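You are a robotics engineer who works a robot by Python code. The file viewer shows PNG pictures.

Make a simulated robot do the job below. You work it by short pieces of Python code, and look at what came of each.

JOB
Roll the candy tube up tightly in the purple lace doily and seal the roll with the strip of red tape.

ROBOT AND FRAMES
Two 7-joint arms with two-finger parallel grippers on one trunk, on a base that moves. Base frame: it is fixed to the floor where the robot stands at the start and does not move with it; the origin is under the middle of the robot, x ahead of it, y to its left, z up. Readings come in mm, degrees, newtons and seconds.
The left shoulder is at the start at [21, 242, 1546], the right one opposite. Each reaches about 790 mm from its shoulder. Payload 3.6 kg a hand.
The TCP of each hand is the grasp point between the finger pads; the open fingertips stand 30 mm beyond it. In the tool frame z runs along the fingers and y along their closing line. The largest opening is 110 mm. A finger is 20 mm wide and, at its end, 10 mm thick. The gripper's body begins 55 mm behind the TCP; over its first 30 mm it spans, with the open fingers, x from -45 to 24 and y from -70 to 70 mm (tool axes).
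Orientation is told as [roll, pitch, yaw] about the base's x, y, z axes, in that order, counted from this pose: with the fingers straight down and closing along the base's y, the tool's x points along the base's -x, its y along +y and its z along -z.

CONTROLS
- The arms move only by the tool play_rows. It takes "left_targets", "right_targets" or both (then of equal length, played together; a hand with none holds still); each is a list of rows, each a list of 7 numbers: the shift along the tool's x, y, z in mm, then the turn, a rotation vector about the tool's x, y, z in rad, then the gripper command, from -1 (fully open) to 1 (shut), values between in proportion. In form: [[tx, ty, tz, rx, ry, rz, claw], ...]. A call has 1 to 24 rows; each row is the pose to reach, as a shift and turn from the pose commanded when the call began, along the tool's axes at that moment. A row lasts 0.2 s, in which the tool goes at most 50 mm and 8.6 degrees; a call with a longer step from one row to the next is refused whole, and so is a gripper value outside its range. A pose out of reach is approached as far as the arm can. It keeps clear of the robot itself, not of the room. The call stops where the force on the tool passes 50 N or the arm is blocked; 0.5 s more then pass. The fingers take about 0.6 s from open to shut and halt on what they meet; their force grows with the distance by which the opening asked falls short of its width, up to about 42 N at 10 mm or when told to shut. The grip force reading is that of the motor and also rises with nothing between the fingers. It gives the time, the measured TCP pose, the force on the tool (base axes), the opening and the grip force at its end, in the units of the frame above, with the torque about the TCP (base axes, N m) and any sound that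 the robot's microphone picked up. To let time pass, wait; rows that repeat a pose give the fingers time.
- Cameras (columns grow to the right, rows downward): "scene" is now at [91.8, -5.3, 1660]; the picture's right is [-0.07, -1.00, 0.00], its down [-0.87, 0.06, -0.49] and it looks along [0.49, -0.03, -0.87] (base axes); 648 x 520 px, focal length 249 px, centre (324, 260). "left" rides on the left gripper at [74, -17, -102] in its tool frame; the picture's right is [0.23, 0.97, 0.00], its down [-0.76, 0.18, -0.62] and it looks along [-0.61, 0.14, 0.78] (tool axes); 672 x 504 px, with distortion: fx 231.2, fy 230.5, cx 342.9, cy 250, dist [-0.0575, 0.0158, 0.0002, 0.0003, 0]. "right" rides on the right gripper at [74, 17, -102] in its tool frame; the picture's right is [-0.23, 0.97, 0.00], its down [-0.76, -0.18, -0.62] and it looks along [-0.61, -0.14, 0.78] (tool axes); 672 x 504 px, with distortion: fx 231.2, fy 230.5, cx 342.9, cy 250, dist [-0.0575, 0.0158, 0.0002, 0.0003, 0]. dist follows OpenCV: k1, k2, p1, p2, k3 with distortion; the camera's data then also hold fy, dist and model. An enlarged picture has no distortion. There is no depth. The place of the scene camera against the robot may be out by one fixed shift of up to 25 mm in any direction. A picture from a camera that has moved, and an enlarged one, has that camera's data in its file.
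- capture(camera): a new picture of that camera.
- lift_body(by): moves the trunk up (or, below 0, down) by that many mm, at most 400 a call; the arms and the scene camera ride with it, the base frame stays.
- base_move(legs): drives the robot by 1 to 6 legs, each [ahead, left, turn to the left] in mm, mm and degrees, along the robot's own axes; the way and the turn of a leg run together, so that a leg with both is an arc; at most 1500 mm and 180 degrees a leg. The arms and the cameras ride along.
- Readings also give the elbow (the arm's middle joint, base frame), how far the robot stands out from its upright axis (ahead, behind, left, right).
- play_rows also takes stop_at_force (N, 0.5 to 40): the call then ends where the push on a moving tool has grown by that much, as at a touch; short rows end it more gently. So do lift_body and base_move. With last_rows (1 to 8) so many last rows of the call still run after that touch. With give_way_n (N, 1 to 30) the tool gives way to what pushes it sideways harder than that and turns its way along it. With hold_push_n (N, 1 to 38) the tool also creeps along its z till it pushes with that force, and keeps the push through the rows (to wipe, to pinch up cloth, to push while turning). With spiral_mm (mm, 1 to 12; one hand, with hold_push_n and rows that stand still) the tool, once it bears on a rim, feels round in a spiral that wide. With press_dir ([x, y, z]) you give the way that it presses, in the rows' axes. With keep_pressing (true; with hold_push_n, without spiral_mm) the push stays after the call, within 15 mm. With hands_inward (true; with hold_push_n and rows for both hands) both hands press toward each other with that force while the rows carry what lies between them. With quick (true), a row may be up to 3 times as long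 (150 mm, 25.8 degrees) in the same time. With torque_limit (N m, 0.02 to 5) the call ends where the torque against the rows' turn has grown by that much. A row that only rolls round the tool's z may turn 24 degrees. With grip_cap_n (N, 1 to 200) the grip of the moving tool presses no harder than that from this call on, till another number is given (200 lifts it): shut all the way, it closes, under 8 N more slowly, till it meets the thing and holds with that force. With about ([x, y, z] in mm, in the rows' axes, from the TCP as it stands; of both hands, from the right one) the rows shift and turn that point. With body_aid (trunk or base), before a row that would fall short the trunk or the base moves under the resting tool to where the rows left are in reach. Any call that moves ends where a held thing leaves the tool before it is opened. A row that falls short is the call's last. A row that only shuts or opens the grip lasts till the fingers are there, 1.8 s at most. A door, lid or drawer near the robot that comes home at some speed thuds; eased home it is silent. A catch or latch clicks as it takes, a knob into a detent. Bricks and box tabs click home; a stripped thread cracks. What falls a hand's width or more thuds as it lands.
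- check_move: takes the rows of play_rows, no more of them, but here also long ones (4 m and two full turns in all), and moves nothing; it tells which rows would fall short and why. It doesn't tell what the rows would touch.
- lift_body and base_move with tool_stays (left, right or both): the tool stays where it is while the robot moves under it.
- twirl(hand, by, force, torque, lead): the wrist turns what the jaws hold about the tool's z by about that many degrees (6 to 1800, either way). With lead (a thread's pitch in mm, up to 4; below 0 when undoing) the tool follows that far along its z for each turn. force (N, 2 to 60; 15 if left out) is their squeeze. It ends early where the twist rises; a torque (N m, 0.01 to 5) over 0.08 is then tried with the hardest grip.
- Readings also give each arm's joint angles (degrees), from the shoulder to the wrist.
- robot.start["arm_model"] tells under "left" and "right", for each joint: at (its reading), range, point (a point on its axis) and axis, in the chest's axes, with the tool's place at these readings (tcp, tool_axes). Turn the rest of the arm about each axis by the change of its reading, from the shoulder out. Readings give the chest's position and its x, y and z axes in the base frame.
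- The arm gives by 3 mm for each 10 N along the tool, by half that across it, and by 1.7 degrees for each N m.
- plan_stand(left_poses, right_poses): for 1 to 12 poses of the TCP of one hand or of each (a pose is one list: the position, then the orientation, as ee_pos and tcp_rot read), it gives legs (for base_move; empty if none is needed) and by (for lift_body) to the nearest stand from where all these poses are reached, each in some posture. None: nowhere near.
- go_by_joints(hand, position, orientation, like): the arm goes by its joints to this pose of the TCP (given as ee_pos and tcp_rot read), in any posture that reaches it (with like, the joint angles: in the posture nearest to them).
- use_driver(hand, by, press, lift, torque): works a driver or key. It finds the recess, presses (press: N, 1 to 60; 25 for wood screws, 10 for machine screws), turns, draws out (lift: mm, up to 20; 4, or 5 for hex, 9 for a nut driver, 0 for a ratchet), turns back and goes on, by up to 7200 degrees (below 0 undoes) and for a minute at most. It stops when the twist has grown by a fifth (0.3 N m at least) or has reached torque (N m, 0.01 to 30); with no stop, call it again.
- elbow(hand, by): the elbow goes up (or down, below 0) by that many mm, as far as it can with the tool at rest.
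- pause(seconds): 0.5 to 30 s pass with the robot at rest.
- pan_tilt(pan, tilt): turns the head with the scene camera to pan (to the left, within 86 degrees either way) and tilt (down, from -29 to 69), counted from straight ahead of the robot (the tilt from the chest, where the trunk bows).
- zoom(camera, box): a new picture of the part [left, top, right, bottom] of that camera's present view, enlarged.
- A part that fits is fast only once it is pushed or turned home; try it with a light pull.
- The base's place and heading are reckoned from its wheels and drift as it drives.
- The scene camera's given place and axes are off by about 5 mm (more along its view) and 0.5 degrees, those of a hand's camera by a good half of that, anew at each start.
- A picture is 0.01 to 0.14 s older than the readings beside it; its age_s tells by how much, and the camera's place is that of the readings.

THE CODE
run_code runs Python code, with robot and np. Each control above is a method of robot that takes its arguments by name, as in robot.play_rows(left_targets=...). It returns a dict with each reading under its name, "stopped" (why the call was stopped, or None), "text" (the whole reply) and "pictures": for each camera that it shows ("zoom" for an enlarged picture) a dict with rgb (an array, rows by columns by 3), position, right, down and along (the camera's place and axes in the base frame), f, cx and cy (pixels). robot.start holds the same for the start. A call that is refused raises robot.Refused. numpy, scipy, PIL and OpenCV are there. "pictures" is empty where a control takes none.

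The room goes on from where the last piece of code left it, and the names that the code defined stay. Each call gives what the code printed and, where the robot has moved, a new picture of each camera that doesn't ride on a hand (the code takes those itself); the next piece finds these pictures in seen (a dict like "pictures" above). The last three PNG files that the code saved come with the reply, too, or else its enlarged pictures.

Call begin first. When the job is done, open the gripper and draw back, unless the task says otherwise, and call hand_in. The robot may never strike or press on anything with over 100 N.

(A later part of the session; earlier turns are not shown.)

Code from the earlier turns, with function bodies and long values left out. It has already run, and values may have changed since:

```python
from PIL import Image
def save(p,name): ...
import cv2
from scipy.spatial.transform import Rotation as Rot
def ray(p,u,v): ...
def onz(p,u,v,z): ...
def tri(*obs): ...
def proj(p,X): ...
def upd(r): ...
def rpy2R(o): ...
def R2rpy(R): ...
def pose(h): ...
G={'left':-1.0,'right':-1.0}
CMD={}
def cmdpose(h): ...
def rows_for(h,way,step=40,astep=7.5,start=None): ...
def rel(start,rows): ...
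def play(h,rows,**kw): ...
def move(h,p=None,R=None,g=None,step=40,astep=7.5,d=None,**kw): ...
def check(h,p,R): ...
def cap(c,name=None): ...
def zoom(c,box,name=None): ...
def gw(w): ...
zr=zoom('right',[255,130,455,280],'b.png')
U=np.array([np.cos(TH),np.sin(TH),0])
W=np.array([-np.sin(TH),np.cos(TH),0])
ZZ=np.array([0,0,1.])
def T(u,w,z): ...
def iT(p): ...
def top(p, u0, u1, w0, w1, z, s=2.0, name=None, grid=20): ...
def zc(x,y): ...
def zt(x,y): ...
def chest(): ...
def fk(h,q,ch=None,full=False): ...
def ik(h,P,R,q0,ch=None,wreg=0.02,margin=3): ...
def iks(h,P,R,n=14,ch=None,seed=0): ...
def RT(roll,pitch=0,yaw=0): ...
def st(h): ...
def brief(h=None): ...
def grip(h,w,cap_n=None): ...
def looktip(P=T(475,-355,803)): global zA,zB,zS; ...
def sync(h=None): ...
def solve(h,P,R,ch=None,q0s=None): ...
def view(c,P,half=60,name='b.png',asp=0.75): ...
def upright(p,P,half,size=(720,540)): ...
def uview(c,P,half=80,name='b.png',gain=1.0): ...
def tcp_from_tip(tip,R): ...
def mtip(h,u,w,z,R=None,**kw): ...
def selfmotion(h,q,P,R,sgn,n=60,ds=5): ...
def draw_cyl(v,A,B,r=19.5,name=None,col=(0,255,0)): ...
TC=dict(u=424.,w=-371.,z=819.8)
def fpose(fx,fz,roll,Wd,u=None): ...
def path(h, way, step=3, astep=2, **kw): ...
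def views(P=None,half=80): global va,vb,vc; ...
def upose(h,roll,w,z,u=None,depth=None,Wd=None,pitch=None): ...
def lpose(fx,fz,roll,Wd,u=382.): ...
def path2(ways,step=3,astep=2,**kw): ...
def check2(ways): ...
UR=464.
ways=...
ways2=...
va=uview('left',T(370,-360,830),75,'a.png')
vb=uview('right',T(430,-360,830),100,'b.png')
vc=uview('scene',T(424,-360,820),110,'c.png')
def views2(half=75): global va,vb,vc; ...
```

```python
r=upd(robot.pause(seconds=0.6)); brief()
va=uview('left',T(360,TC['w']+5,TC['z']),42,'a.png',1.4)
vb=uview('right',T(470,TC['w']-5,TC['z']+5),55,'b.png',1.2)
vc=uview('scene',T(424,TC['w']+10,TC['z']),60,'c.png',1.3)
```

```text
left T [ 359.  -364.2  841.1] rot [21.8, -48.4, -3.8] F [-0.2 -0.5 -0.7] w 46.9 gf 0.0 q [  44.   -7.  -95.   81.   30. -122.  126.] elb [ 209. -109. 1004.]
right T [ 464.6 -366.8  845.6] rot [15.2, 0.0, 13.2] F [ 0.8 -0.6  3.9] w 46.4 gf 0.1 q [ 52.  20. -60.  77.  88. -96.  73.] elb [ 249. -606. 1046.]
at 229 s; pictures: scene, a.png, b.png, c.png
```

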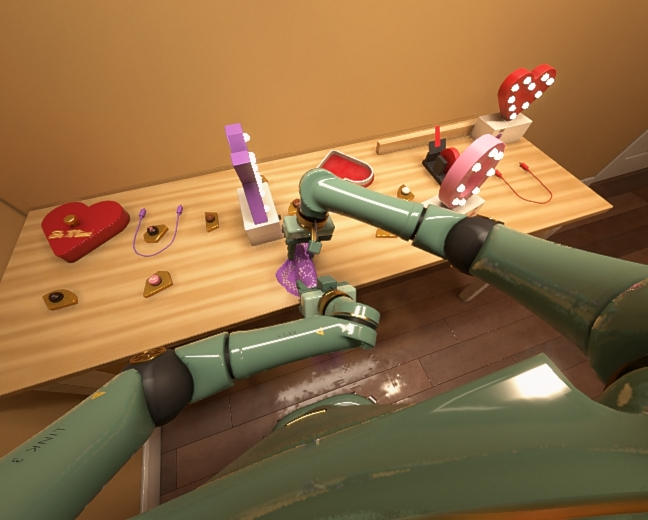

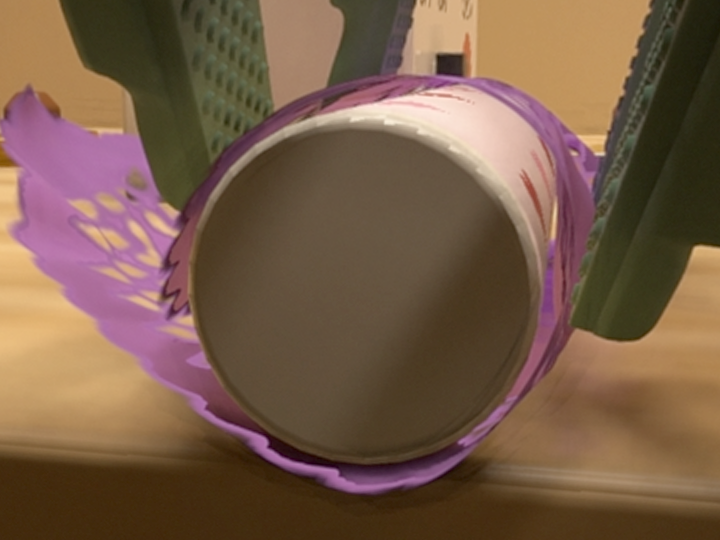

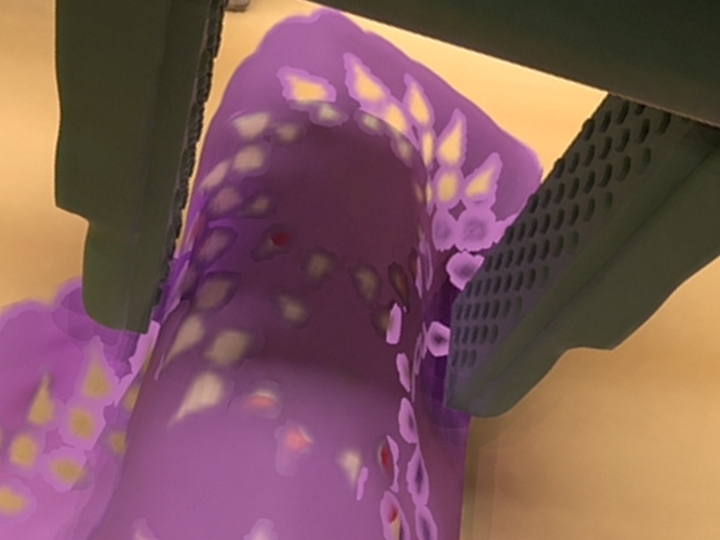

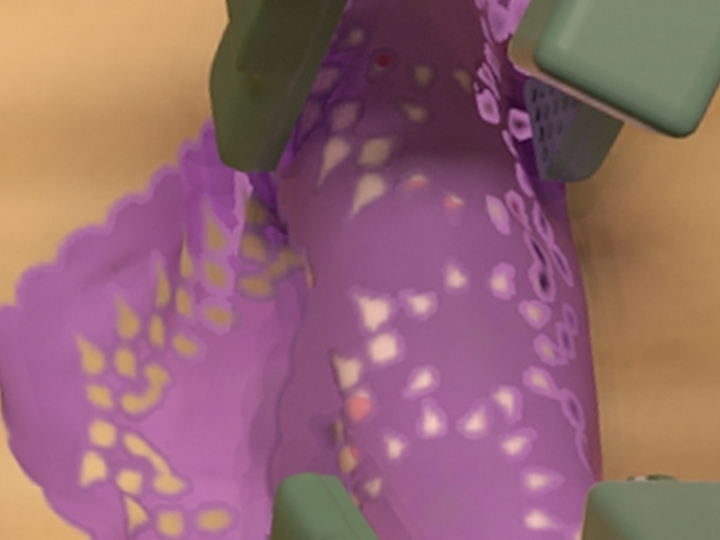

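```python
path('left',[upose('left',14,-359.5,820,depth=7,Wd=47)],step=2); sync('left')
grip('left',0,10)
sync('right')
path('right',[fpose(22,8,15,58,u=UR),fpose(17,20,17,62,u=UR)],step=2.5); sync('right')
views2()
```

```text
left T [ 359.4 -362.   838.3] rot [21.7, -48.4, -3.8] F [-0.1 -0.3  1.6] w 46.9 gf 0.3 q [  44.   -7.  -95.   81.   30. -121.  126.] elb [ 208. -108. 1003.]
left T [ 359.9 -362.9  839.6] rot [21.6, -48.4, -3.8] F [-0.6  0.4  1.2] w 40.5 gf 8.9 q [  44.   -6.  -95.   81.   30. -121.  126.] elb [ 208. -106. 1003.]
right T [ 464.7 -382.7  857.4] rot [16.7, -0.2, 12.9] F [-0.7 -0.7 -0.9] w 62.2 gf 0.0 q [ 52.  23. -58.  80.  90. -96.  73.] elb [ 241. -623. 1050.]
at 233 s; pictures: scene, a.png, b.png, c.png
```

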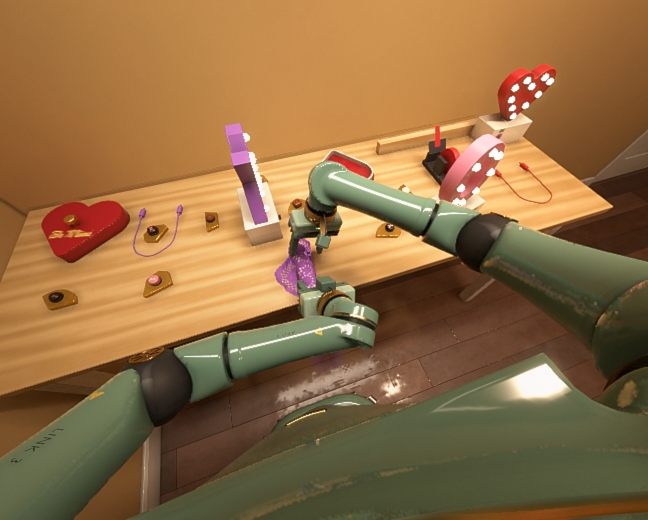

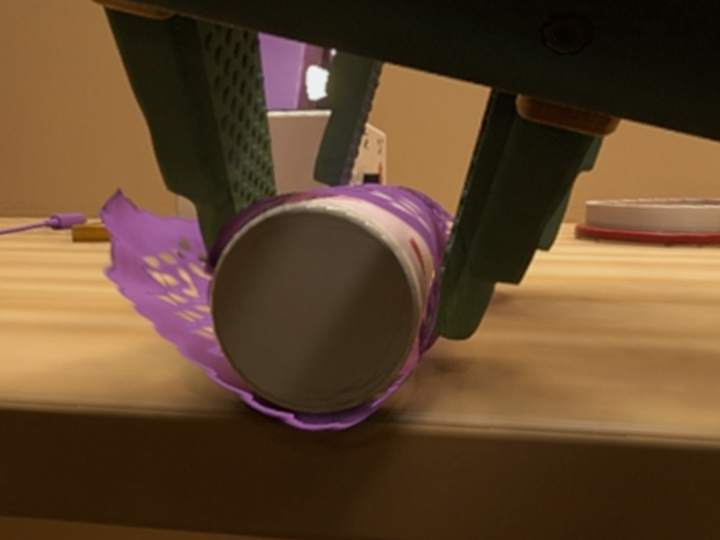

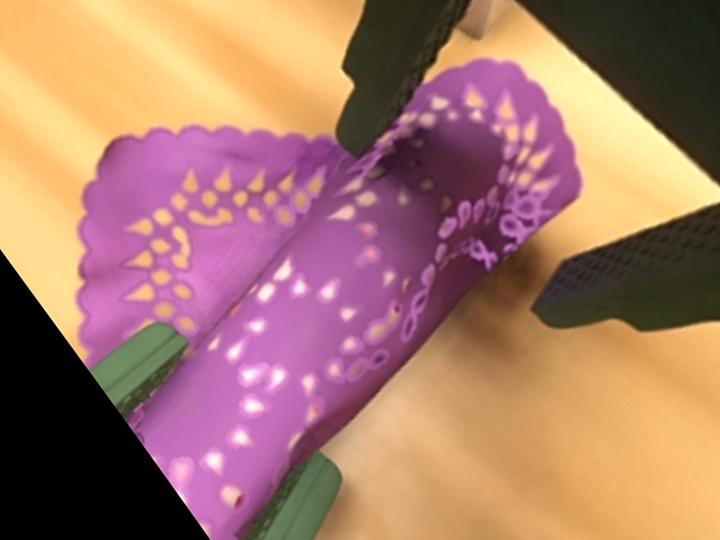

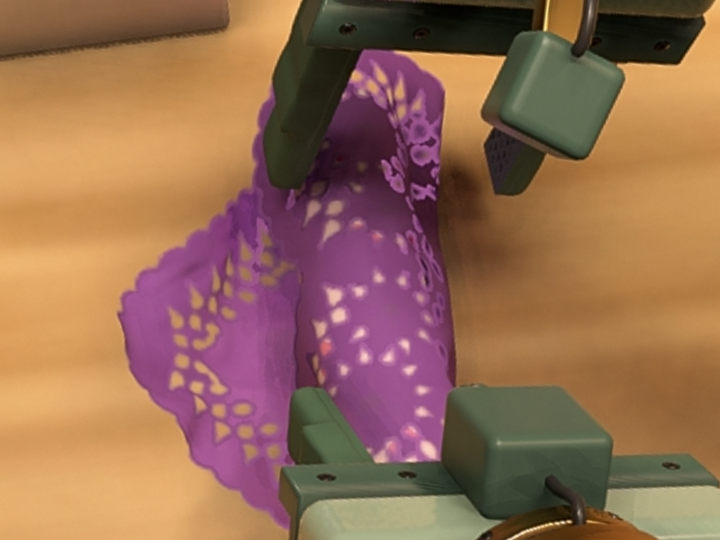

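```python
path('right',[fpose(10,36,17,62,u=UR),fpose(-5,50,25,62,u=UR+5)],step=3); sync('right')
va=uview('left',T(370,TC['w'],TC['z']+5),65,'a.png',1.3)
vb=uview('right',T(460,TC['w'],TC['z']+5),70,'b.png',1.1)
vc=uview('scene',T(450,TC['w'],TC['z']),75,'c.png',1.2)
```

```text
right T [ 468.  -403.3  884.4] rot [25.0, -0.1, 13.0] F [ 0.5  0.9 -0.7] w 62.2 gf 0.0 q [ 50.  28. -53.  83.  97. -94.  67.] elb [ 230. -651. 1054.]
at 236 s; pictures: scene, a.png, b.png, c.png
```

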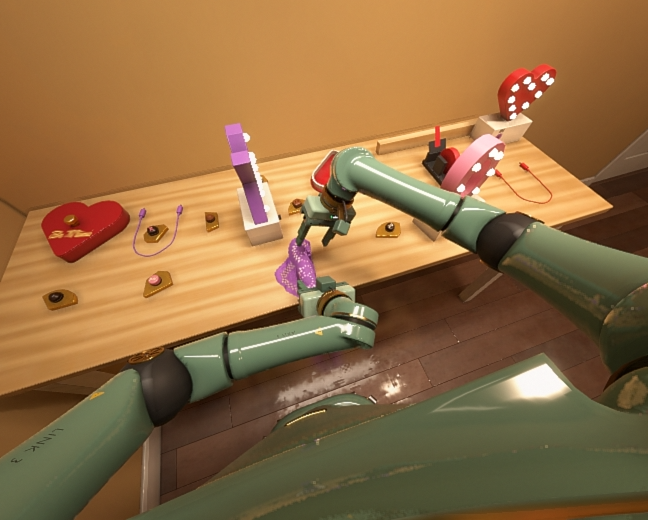

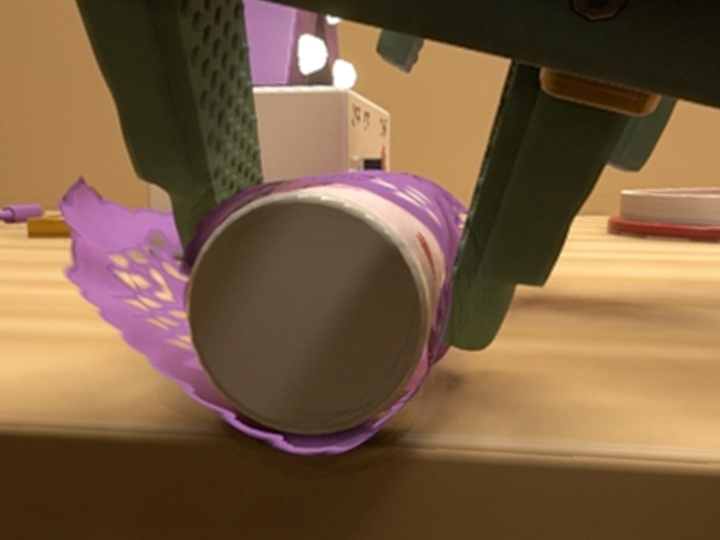

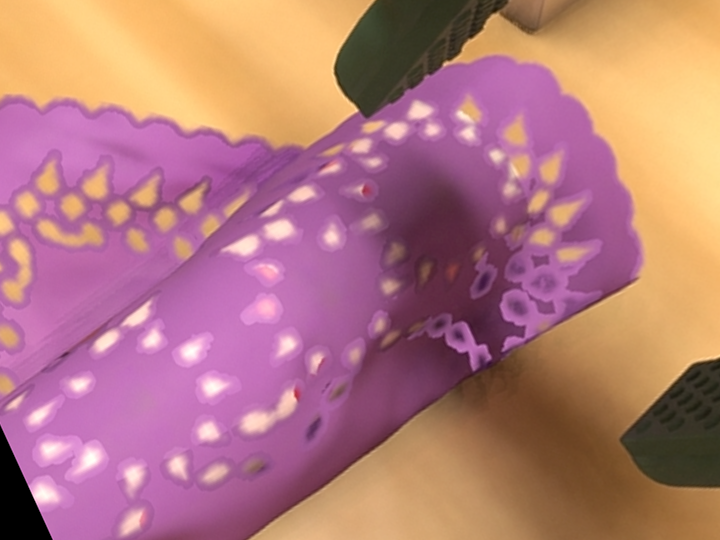

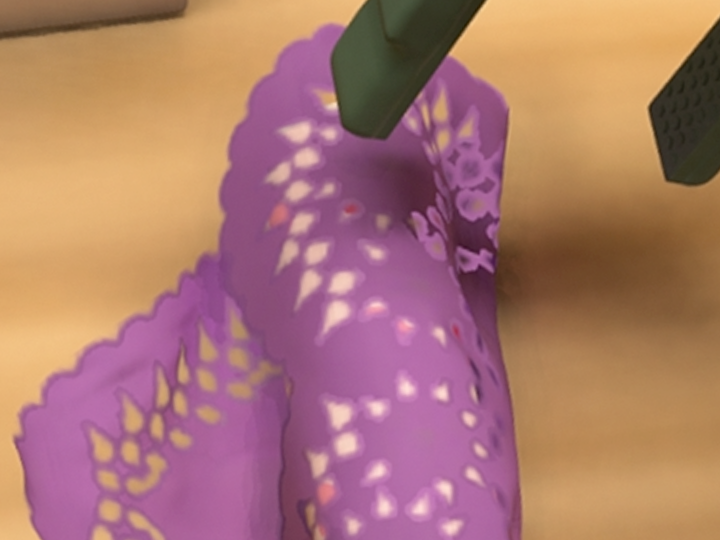

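```python
grip('right',0,200); sync('right')
Rf=RT(-22)
def fp(dist,side,u=477,R=Rf): return (T(u,TC['w']+1,TC['z'])-R[:,2]*(dist+30)+R[:,1]*side,R,1.0)
r=robot.check_move(right_targets=rel(cmdpose('right'),[fp(45,-4),fp(20,-4),fp(20,5)])); print(r['text'])
path('right',[fp(48,-4)],step=10,astep=5); sync('right')
path('right',[fp(30,-4)],step=4); sync('right')
path('right',[fp(17,-4)],step=1,stop_at_force=2); sync('right')
p,R_=pose('right'); d=p+30*R_[:,2]-T(477,TC['w']+1,TC['z']); print('dist',-d@R_[:,2],'side',d@R_[:,1])
vb=uview('right',T(470,TC['w'],TC['z']+5),70,'b.png',1.1)
va=uview('left',T(370,TC['w'],TC['z']+5),65,'a.png',1.3)
```

```text
right T [ 468.1 -404.5  884.5] rot [25.0, -0.1, 13.0] F [ 0.8 -0.7  0. ] w 0.0 gf 32.0 q [ 50.  28. -53.  83.  97. -94.  67.] elb [ 230. -651. 1054.]
every row is in reach
right T [ 475.7 -332.7  892.4] rot [-21.9, 0.3, 13.0] F [-0.2  1.1  0.2] w 0.0 gf 32.4 q [  69.   -2.  -79.   56.   96. -129.  102.] elb [ 300. -482. 1113.]
right T [ 477.9 -340.5  877.7] rot [-22.0, -0.2, 13.0] F [-0.4 -0.4  0.2] w 0.0 gf 32.5 q [  68.   -1.  -80.   55.   93. -126.  100.] elb [ 296. -489. 1103.]
STOP stopped in row 14 (right hand): the force on the tool changed by as much as was asked; the commanded pose now lies on the row's line, as far along as the tool got
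right T [ 478.7 -344.4  867.9] rot [-22.0, -0.2, 13.0] F [-0.2  0.   1.4] w 0.0 gf 33.1 q [  67.   -1.  -80.   54.   91. -124.   98.] elb [ 292. -490. 1101.]
dist 20.05736966535255 side -4.488470034701467
at 244 s; pictures: scene, b.png, a.png
```

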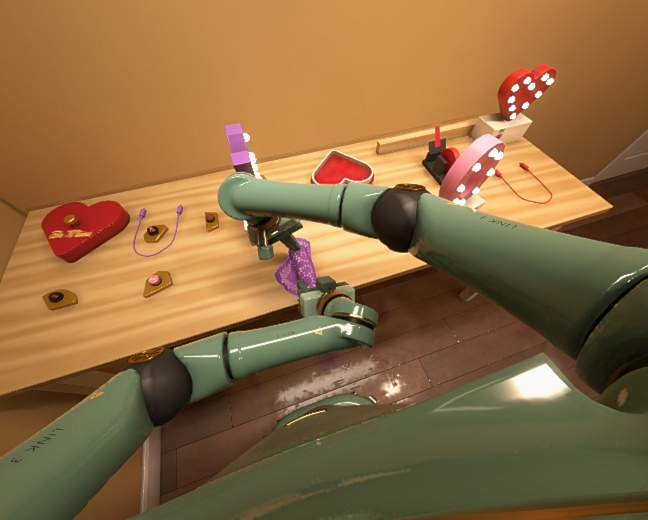

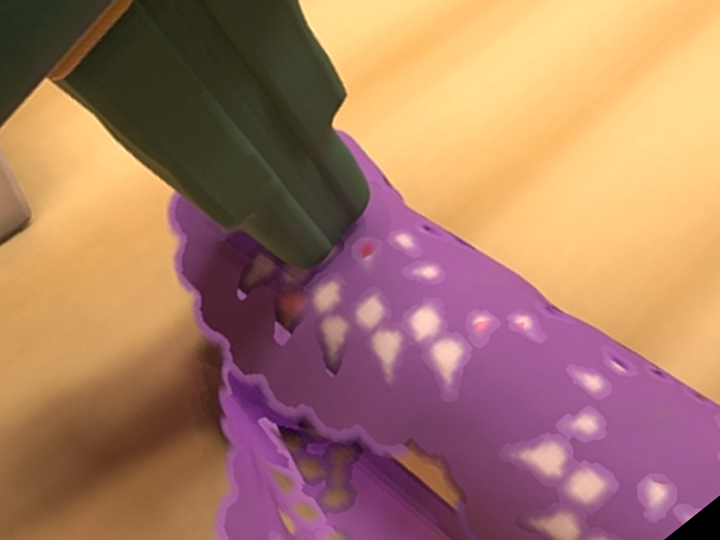

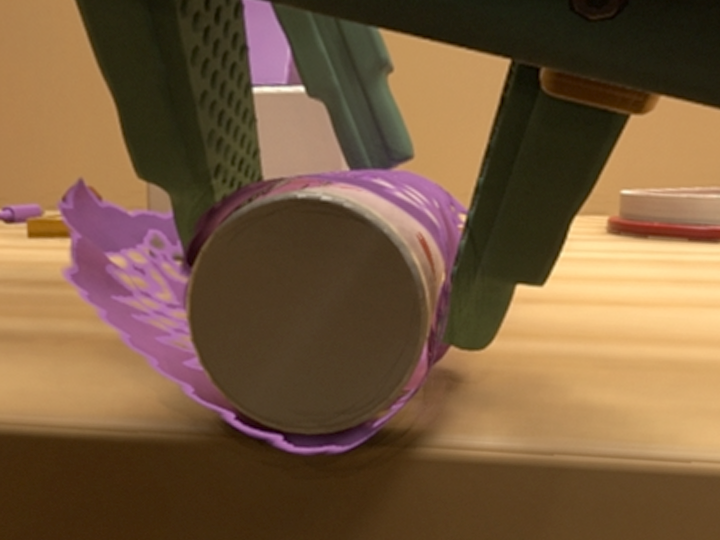

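```python
rows=[[0,0,0,0,0,0,1]]*3+[[0,y,0,0,0,0,1] for y in (1,2,3,4,5,6,6)]
r=upd(robot.play_rows(right_targets=rows,hold_push_n=2.5)); sync('right'); brief()
p,R_=pose('right'); d=p+30*R_[:,2]-T(477,TC['w']+1,TC['z']); print('dist',-d@R_[:,2],'side',d@R_[:,1])
vb=uview('right',T(470,TC['w'],TC['z']+5),70,'b.png',1.1)
va=uview('left',T(370,TC['w'],TC['z']+5),65,'a.png',1.3)
vc=uview('scene',T(450,TC['w'],TC['z']),75,'c.png',1.2)
```

```text
left T [ 359.9 -363.   839.5] rot [21.5, -48.4, -3.8] F [ 0.1 -0.1  0.9] w 40.5 gf 8.2 q [  44.   -6.  -95.   82.   30. -121.  126.] elb [ 210. -106. 1001.]
right T [ 476.8 -339.3  866.6] rot [-22.2, -0.2, 13.0] F [-0.7 -0.1  2.5] w 0.0 gf 32.7 q [  67.   -2.  -80.   53.   91. -124.   98.] elb [ 295. -483. 1100.]
dist 20.792383591006423 side 0.6001973359626307
at 246 s; pictures: scene, b.png, a.png, c.png
```

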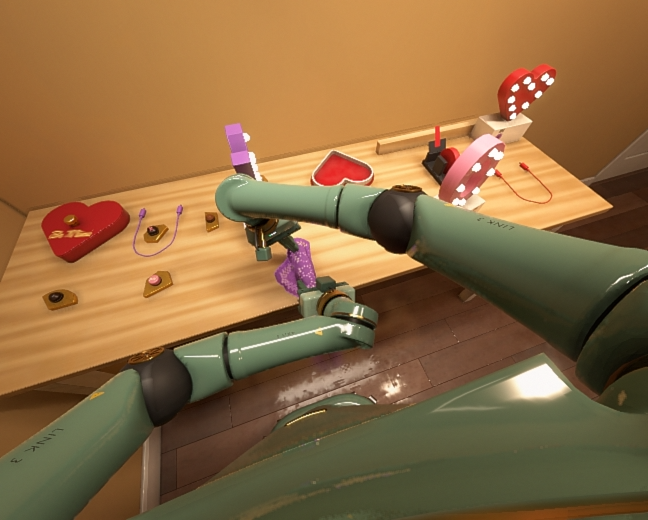

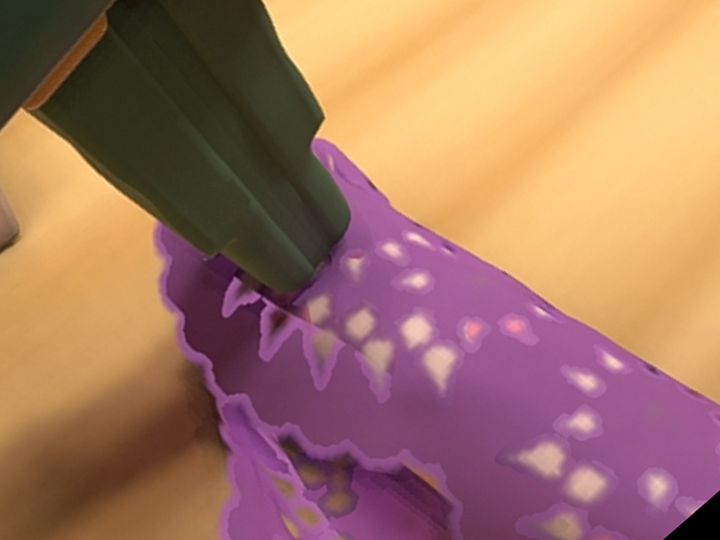

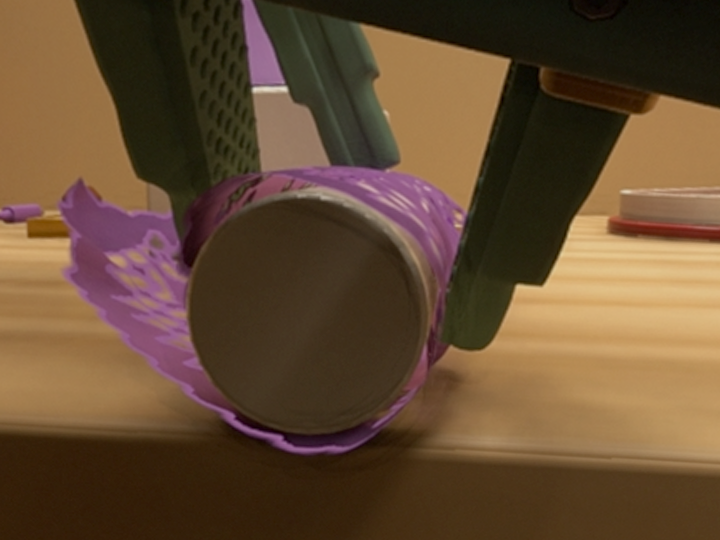

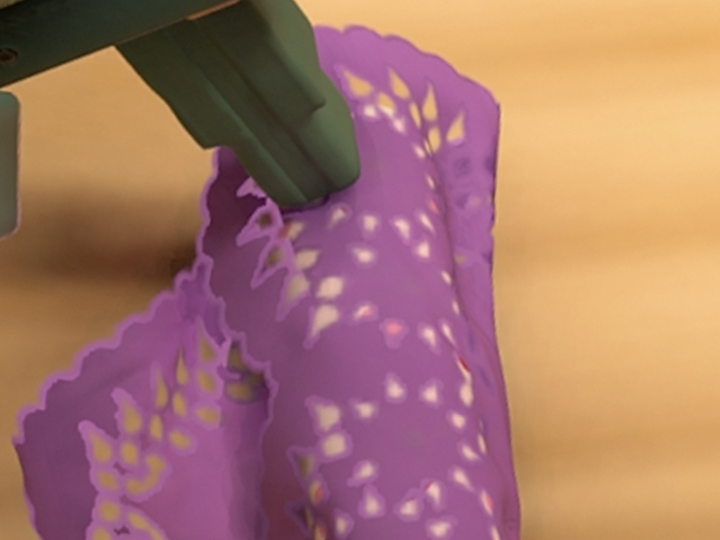

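```python
path('right',[fp(42,0)],step=4); sync('right')
path('right',[fpose(8,52,12,0,u=470)],step=8,astep=5); sync('right')
grip('right',58)
path('right',[fpose(8,50,14,58,u=466)],step=8,astep=5); sync('right')
grip('left',0,28); sync('left')
pL0,RL0=pose('left')
move('left',d=[0,0,10],step=2); sync('left')
va=uview('left',T(370,TC['w'],TC['z']+10),65,'a.png',1.3)
vb=uview('right',T(450,TC['w'],TC['z']+10),90,'b.png',1.1)
vc=uview('scene',T(435,TC['w'],TC['z']),90,'c.png',1.2)
```

```text
right T [ 477.  -330.6  886. ] rot [-21.8, 0.5, 13.0] F [ 0.5 -0.1  0.1] w 0.0 gf 33.3 q [  69.   -3.  -79.   54.   94. -127.  100.] elb [ 295. -479. 1108.]
right T [ 471.3 -358.3  900.6] rot [11.8, -0.2, 13.1] F [-0.2 -1.1  0.5] w 0.0 gf 32.5 q [  59.   19.  -62.   80.   94. -105.   83.] elb [ 269. -604. 1077.]
right T [ 470.6 -359.   901.5] rot [12.3, -0.3, 13.1] F [-0.3  0.5  0. ] w 57.8 gf 0.0 q [  59.   20.  -62.   81.   94. -104.   83.] elb [ 267. -611. 1074.]
right T [ 466.8 -388.2  891.1] rot [13.5, -0.1, 12.6] F [0.2 0.1 0.8] w 57.8 gf 0.1 q [  56.   24.  -61.   83.   94. -102.   80.] elb [ 255. -628. 1070.]
left T [ 360.  -363.1  839.5] rot [21.6, -48.4, -3.9] F [-0.2  0.9  1.8] w 39.9 gf 24.7 q [  44.   -7.  -95.   81.   30. -121.  126.] elb [ 212. -105. 1005.]
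left T [ 360.8 -363.6  850.3] rot [21.5, -48.2, -3.7] F [-0.2  0.3 -1.7] w 39.9 gf 25.3 q [  44.   -6.  -93.   83.   31. -123.  125.] elb [ 208. -105. 1004.]
at 254 s; pictures: scene, a.png, b.png, c.png
```

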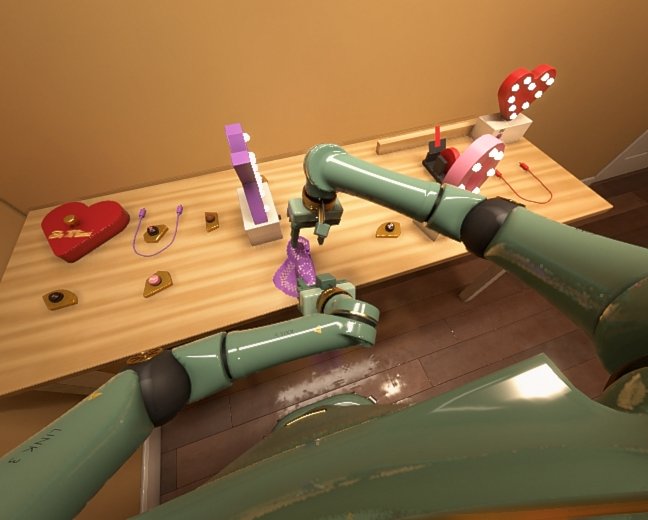

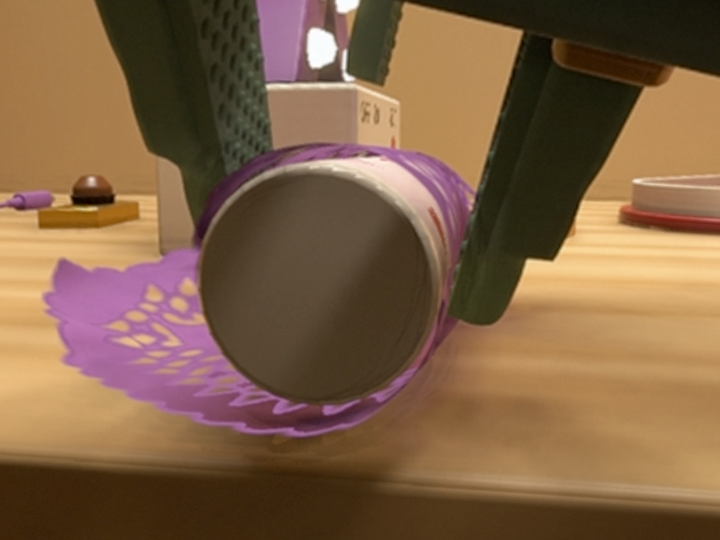

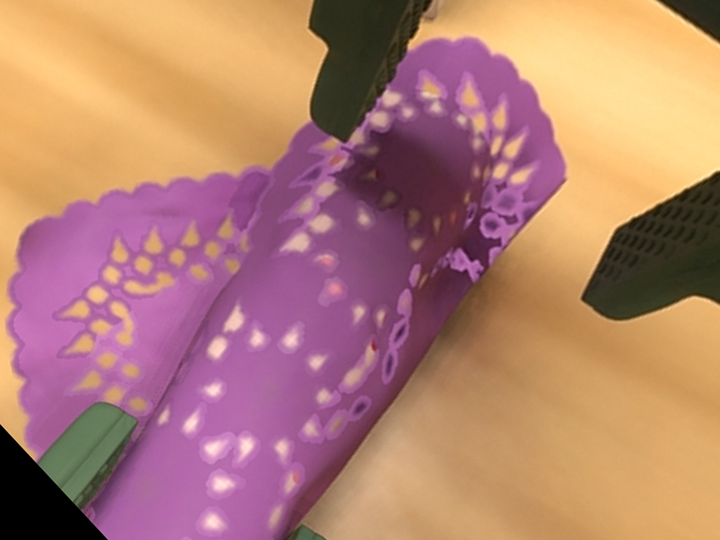

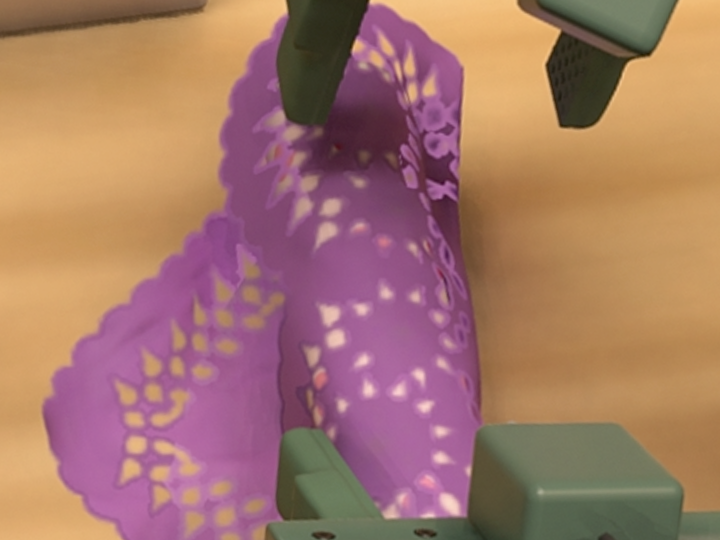

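```python
def onu(p,x,y,u):
    o,d=ray(p,x,y); return iT(o+d*(u-o@U)/(d@U))
for pt in [(201,280),(432,285),(318,170),(318,402)]: print(onu(va,*pt,350.5).round(1))
p,R_=pose('left'); print(iT(p+30*R_[:,2]).round(1))
A=T(350.5,-359,830);B=T(498,-359,830)
draw_cyl(va,A,B,name='a.png');draw_cyl(vb,T(440,-359,830),B,r=21,name='b.png');
```

```text
[ 350.5 -337.3  831. ]
[ 350.5 -374.1  831.3]
[ 350.5 -356.5  848.6]
[ 350.5 -356.2  811.6]
[ 383.9 -359.   831.7]
at 254 s; pictures: a.png, b.png
```

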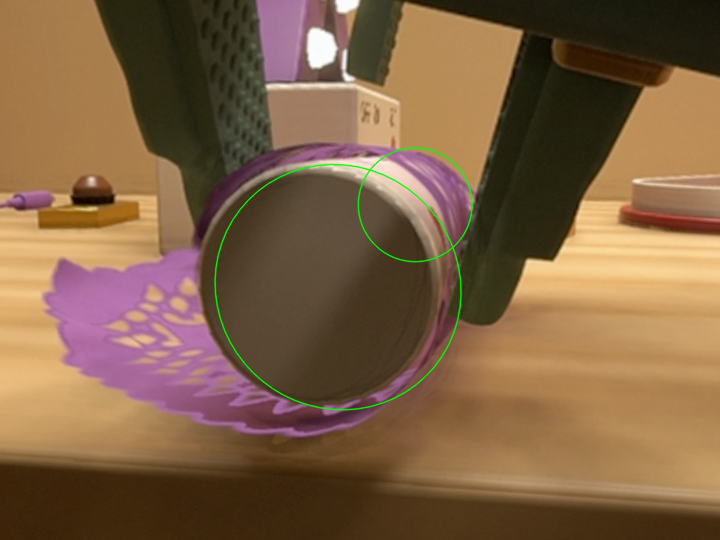

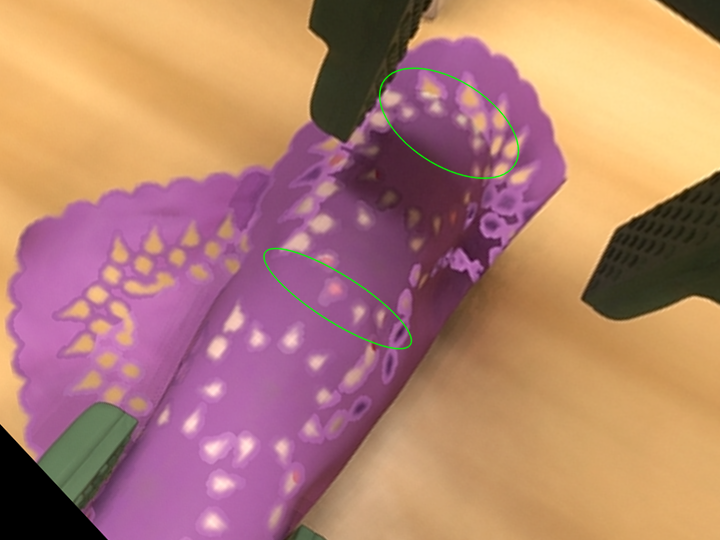

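```python
TC.update(w=-359.,z=830.)
path('right',[fpose(14,24,14,60,u=472),fpose(22,12,14,60,u=472),fpose(26.5,-3,14,60,u=472)],step=2.5); sync('right')
va=uview('left',T(370,TC['w'],TC['z']),65,'a.png',1.3)
vb=uview('right',T(460,TC['w'],TC['z']),80,'b.png',1.1)
vc=uview('scene',T(435,TC['w'],TC['z']),90,'c.png',1.2)
```

```text
right T [ 471.3 -369.   848.1] rot [14.7, 0.3, 13.2] F [-0.1  0.2  0.2] w 59.7 gf 0.1 q [ 54.  19. -61.  75.  89. -96.  73.] elb [ 249. -606. 1054.]
at 258 s; pictures: scene, a.png, b.png, c.png
```

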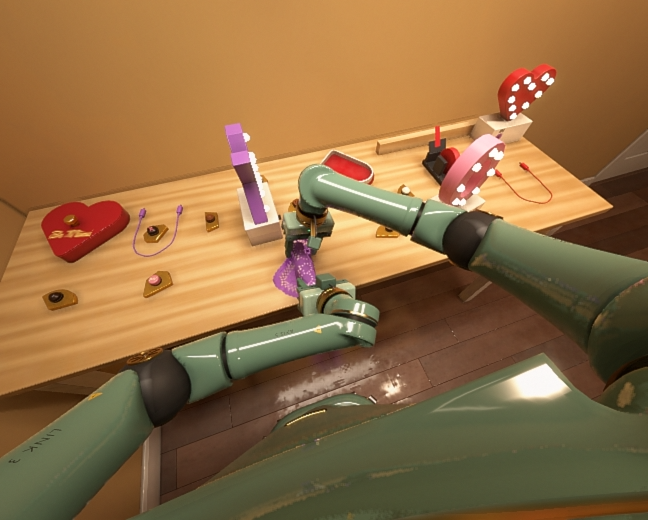

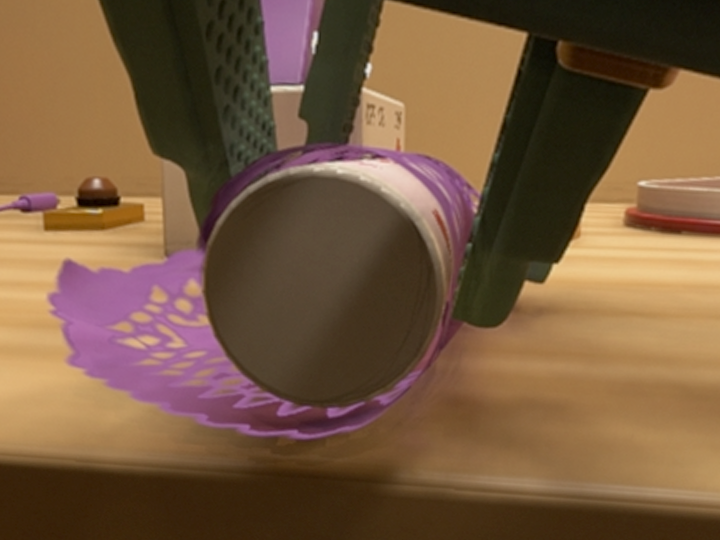

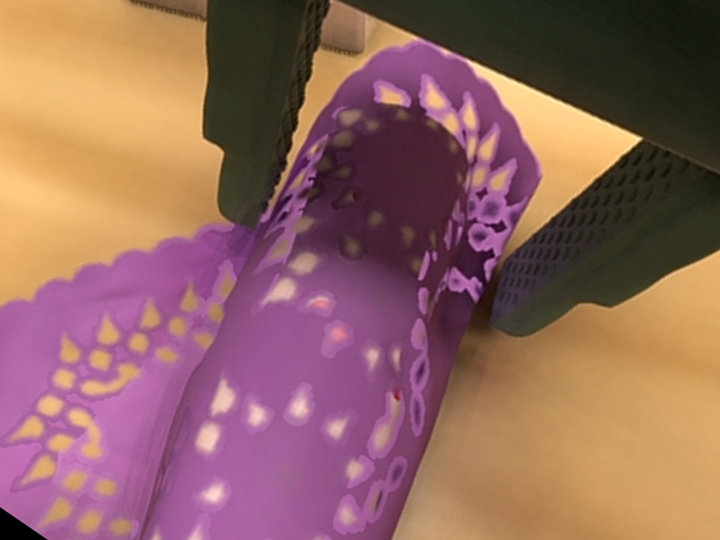

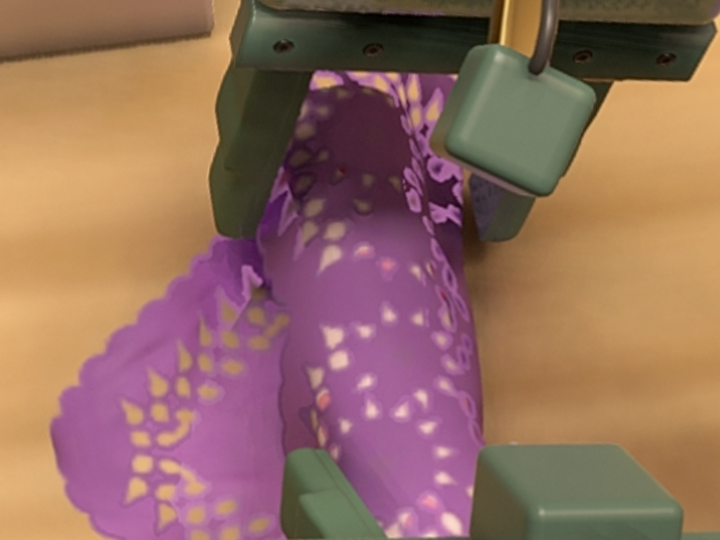

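```python
path('right',[upose('right',14,TC['w'],TC['z'],u=472,depth=9,Wd=52)],step=1.5); sync('right')
vb=uview('right',T(460,TC['w'],TC['z']),80,'c.png',1.1)
grip('right',0,28); sync('right')
va=uview('left',T(370,TC['w'],TC['z']),65,'a.png',1.3)
vb=uview('right',T(460,TC['w'],TC['z']),80,'b.png',1.1)
brief()
```

```text
right T [ 470.4 -364.7  851.7] rot [14.0, 0.1, 13.1] F [-0.6 -0.7 -0.5] w 50.8 gf 0.4 q [ 54.  19. -61.  75.  88. -96.  74.] elb [ 257. -601. 1056.]
right T [ 470.7 -363.4  852.1] rot [13.5, 0.0, 13.1] F [-0.1  0.8  0.6] w 40.5 gf 25.1 q [ 54.  18. -62.  75.  88. -97.  74.] elb [ 256. -600. 1053.]
left T [ 360.5 -363.6  850.1] rot [21.5, -48.1, -3.8] F [-0.6 -0.4 -1.9] w 39.9 gf 24.9 q [  44.   -6.  -93.   83.   31. -123.  125.] elb [ 208. -105. 1004.]
right T [ 470.7 -363.4  852.1] rot [13.5, 0.0, 13.1] F [-0.1  0.8  0.6] w 40.5 gf 25.1 q [ 54.  18. -62.  75.  88. -97.  74.] elb [ 256. -600. 1053.]
at 260 s; pictures: scene, c.png, a.png, b.png
```

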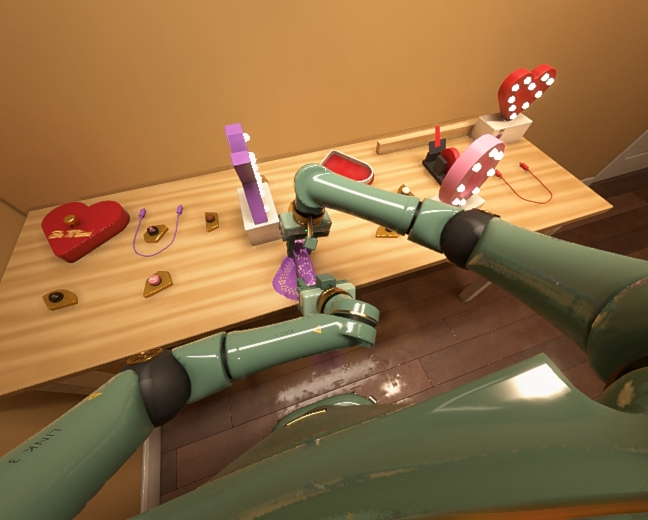

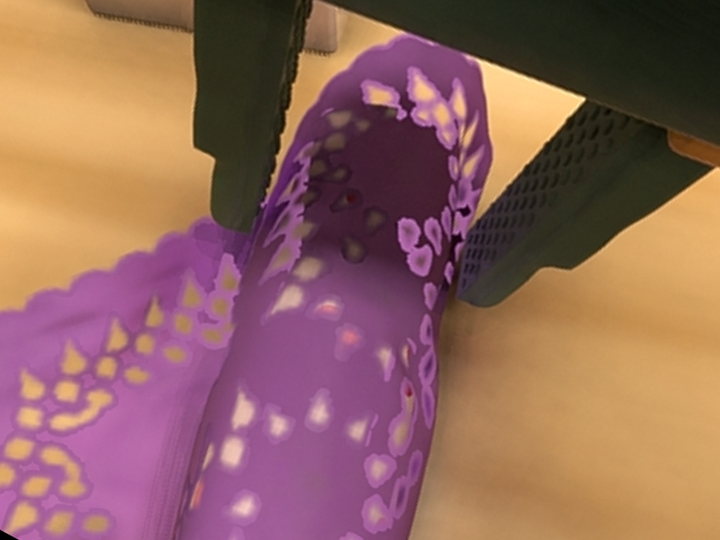

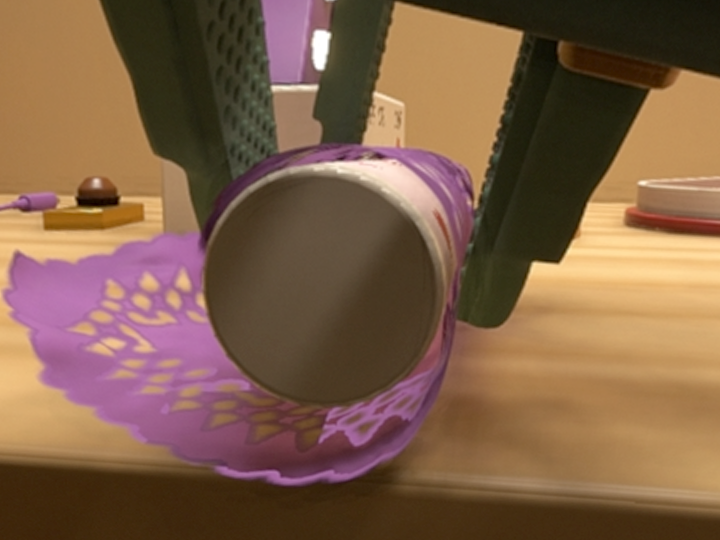

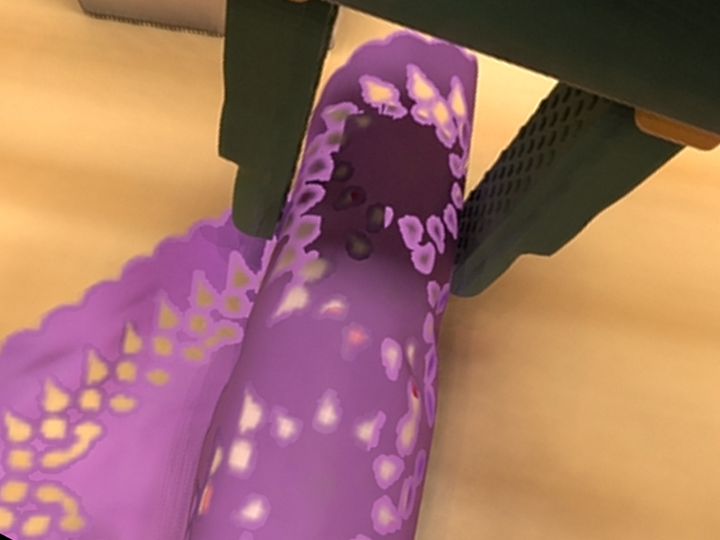

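```python
vc=uview('scene',T(424,-335,815),100,'c.png',1.15)
p=cap('right'); top(p,310,530,-420,-240,808,3.4,'b.png',grid=10)
va=uview('left',T(390,-330,815),90,'a.png',1.2)
```

```text
at 260 s; pictures: c.png, b.png, a.png
```

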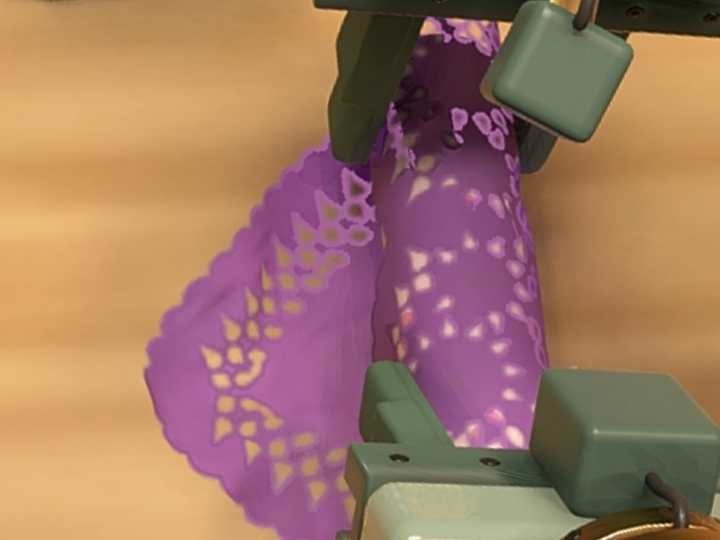

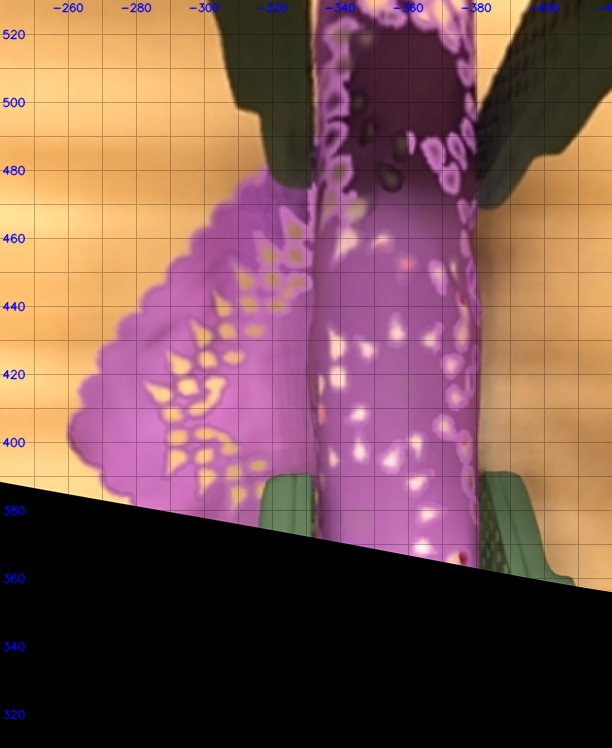

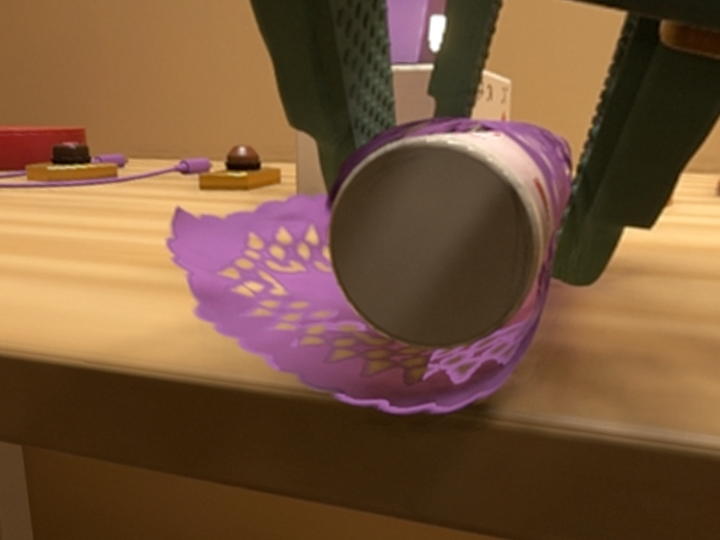

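```python
def unwrap(p,w,z,r=21.,u0=325,u1=525,f0=40,f1=320,s=4):
    H=int((u1-u0)*s);Wd=int(np.radians(f1-f0)*r*s)
    uu=u1-(np.arange(H)+.5)/s;ph=np.radians(f1)-(np.arange(Wd)+.5)/s/r
    N=(-np.sin(ph))[:,None]*W+(-np.cos(ph))[:,None]*ZZ
    X=uu[:,None,None]*U+(w*W+z*ZZ+r*N)[None]
    q=proj(p,X.reshape(-1,3)).reshape(H,Wd,2).astype(np.float32)
    im=cv2.remap(np.ascontiguousarray(p['rgb']),q[...,0],q[...,1],cv2.INTER_CUBIC)
    vis=((p['position']-X)*N[None]).sum(-1)>0
    im[~vis]=0
    for u in range(340,u1,20):
        y=int((u1-u)*s);cv2.line(im,(0,y),(12,y),(255,255,0),1);cv2.putText(im,str(u),(14,y+4),0,.4,(255,255,0),1)
    for f in range(60,f1,30):
        x=int(np.radians(f1-f)*r*s);cv2.line(im,(x,0),(x,10),(255,255,0),1);cv2.putText(im,str(f),(x-12,22),0,.4,(255,255,0),1)
    return im
pz=zoom('right',[230,40,450,290])
i1=unwrap(pz,-358,830.5)
sz=view('scene',T(424,-359,830),110,None,asp=0.9)
i2=unwrap(sz,-358-6,830.5-3)
tpl=top(zr,374,574,-535,-410,800,4,grid=0)
Image.fromarray(np.hstack([i1,i2,tpl[:,::-1]])).save('a.png')
```

```text
at 260 s; pictures: a.png
```

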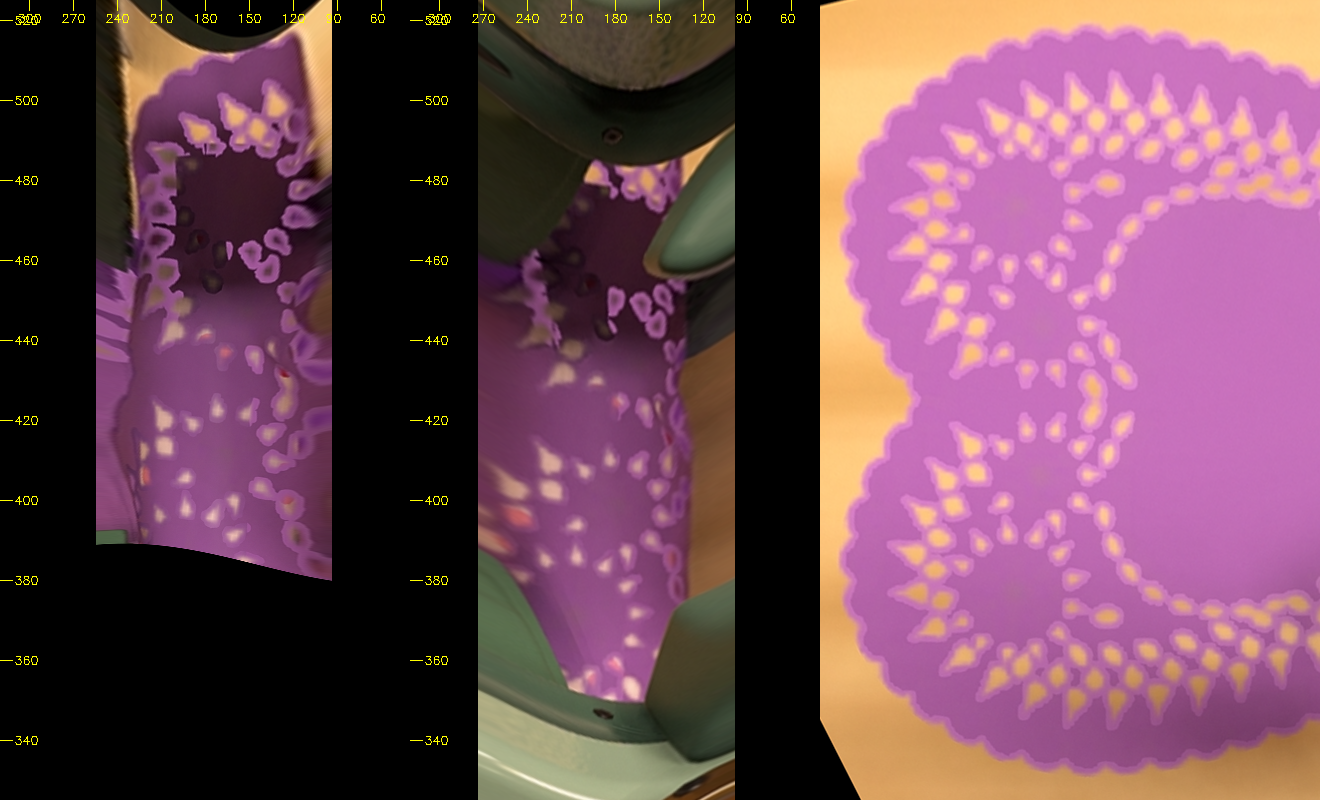

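```python
def rigid(h,dth,dw=0,dz=0,du=0,start=None,C=None,g=None):
    p,R=start if start is not None else cmdpose(h)
    if C is None: C=T(0,TC['w'],TC['z'])
    Q=Rot.from_rotvec(U*np.radians(dth)).as_matrix()
    return (C+Q@(p-C)+T(du,dw,dz),Q@R,G[h] if g is None else g)
def turn_both(dth,dw=0,dz=0,du=0,n=None,chk=False,step=3,astep=3,**kw):
    n=n or max(1,int(abs(dth)/6))
    ways=[tuple(rigid(h,dth*i/n,dw*i/n,dz*i/n,du*i/n) for h in('left','right')) for i in range(1,n+1)]
    if chk: check2(ways); return
    r=path2(ways,step=step,astep=astep,**kw)
    if not r['stopped']: TC['w']+=dw;TC['z']+=dz;TC['u']+=du
    return r
sync()
turn_both(-38,0,6,chk=True)
turn_both(-54,-10,10,chk=True)
```

```text
every row is in reach
every row is in reach
at 260 s; pictures: scene
```

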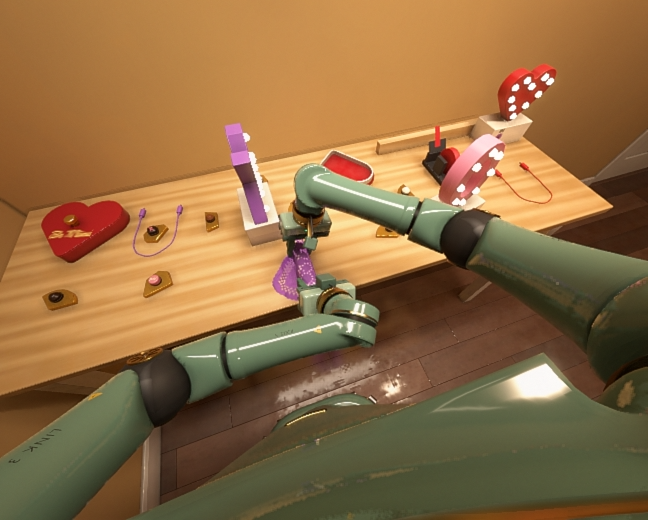

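```python
turn_both(-32,2,2)
def views3(half=70):
    global va,vb,vc
    va=uview('left',T(370,TC['w']+10,TC['z']-3),half,'a.png',1.3)
    vb=uview('right',T(440,TC['w']+10,TC['z']-5),90,'b.png',1.1)
    vc=uview('scene',T(424,TC['w']+10,TC['z']),100,'c.png',1.15)
views3()
```

```text
left T [ 359.3 -349.5  850.1] rot [-27.0, -47.6, 32.8] F [-0.9 -1.1 -0.1] w 39.7 gf 24.2 q [ 47.   8. -97.  99.  16. -97. 140.] elb [ 225.  -22. 1007.]
right T [ 471.7 -348.9  853. ] rot [-18.4, -0.2, 12.9] F [ 1.8  0.1 -1.5] w 40.5 gf 25.0 q [  64.    2.  -76.   59.   87. -122.   96.] elb [ 286. -505. 1085.]
at 263 s; pictures: scene, a.png, b.png, c.png
```

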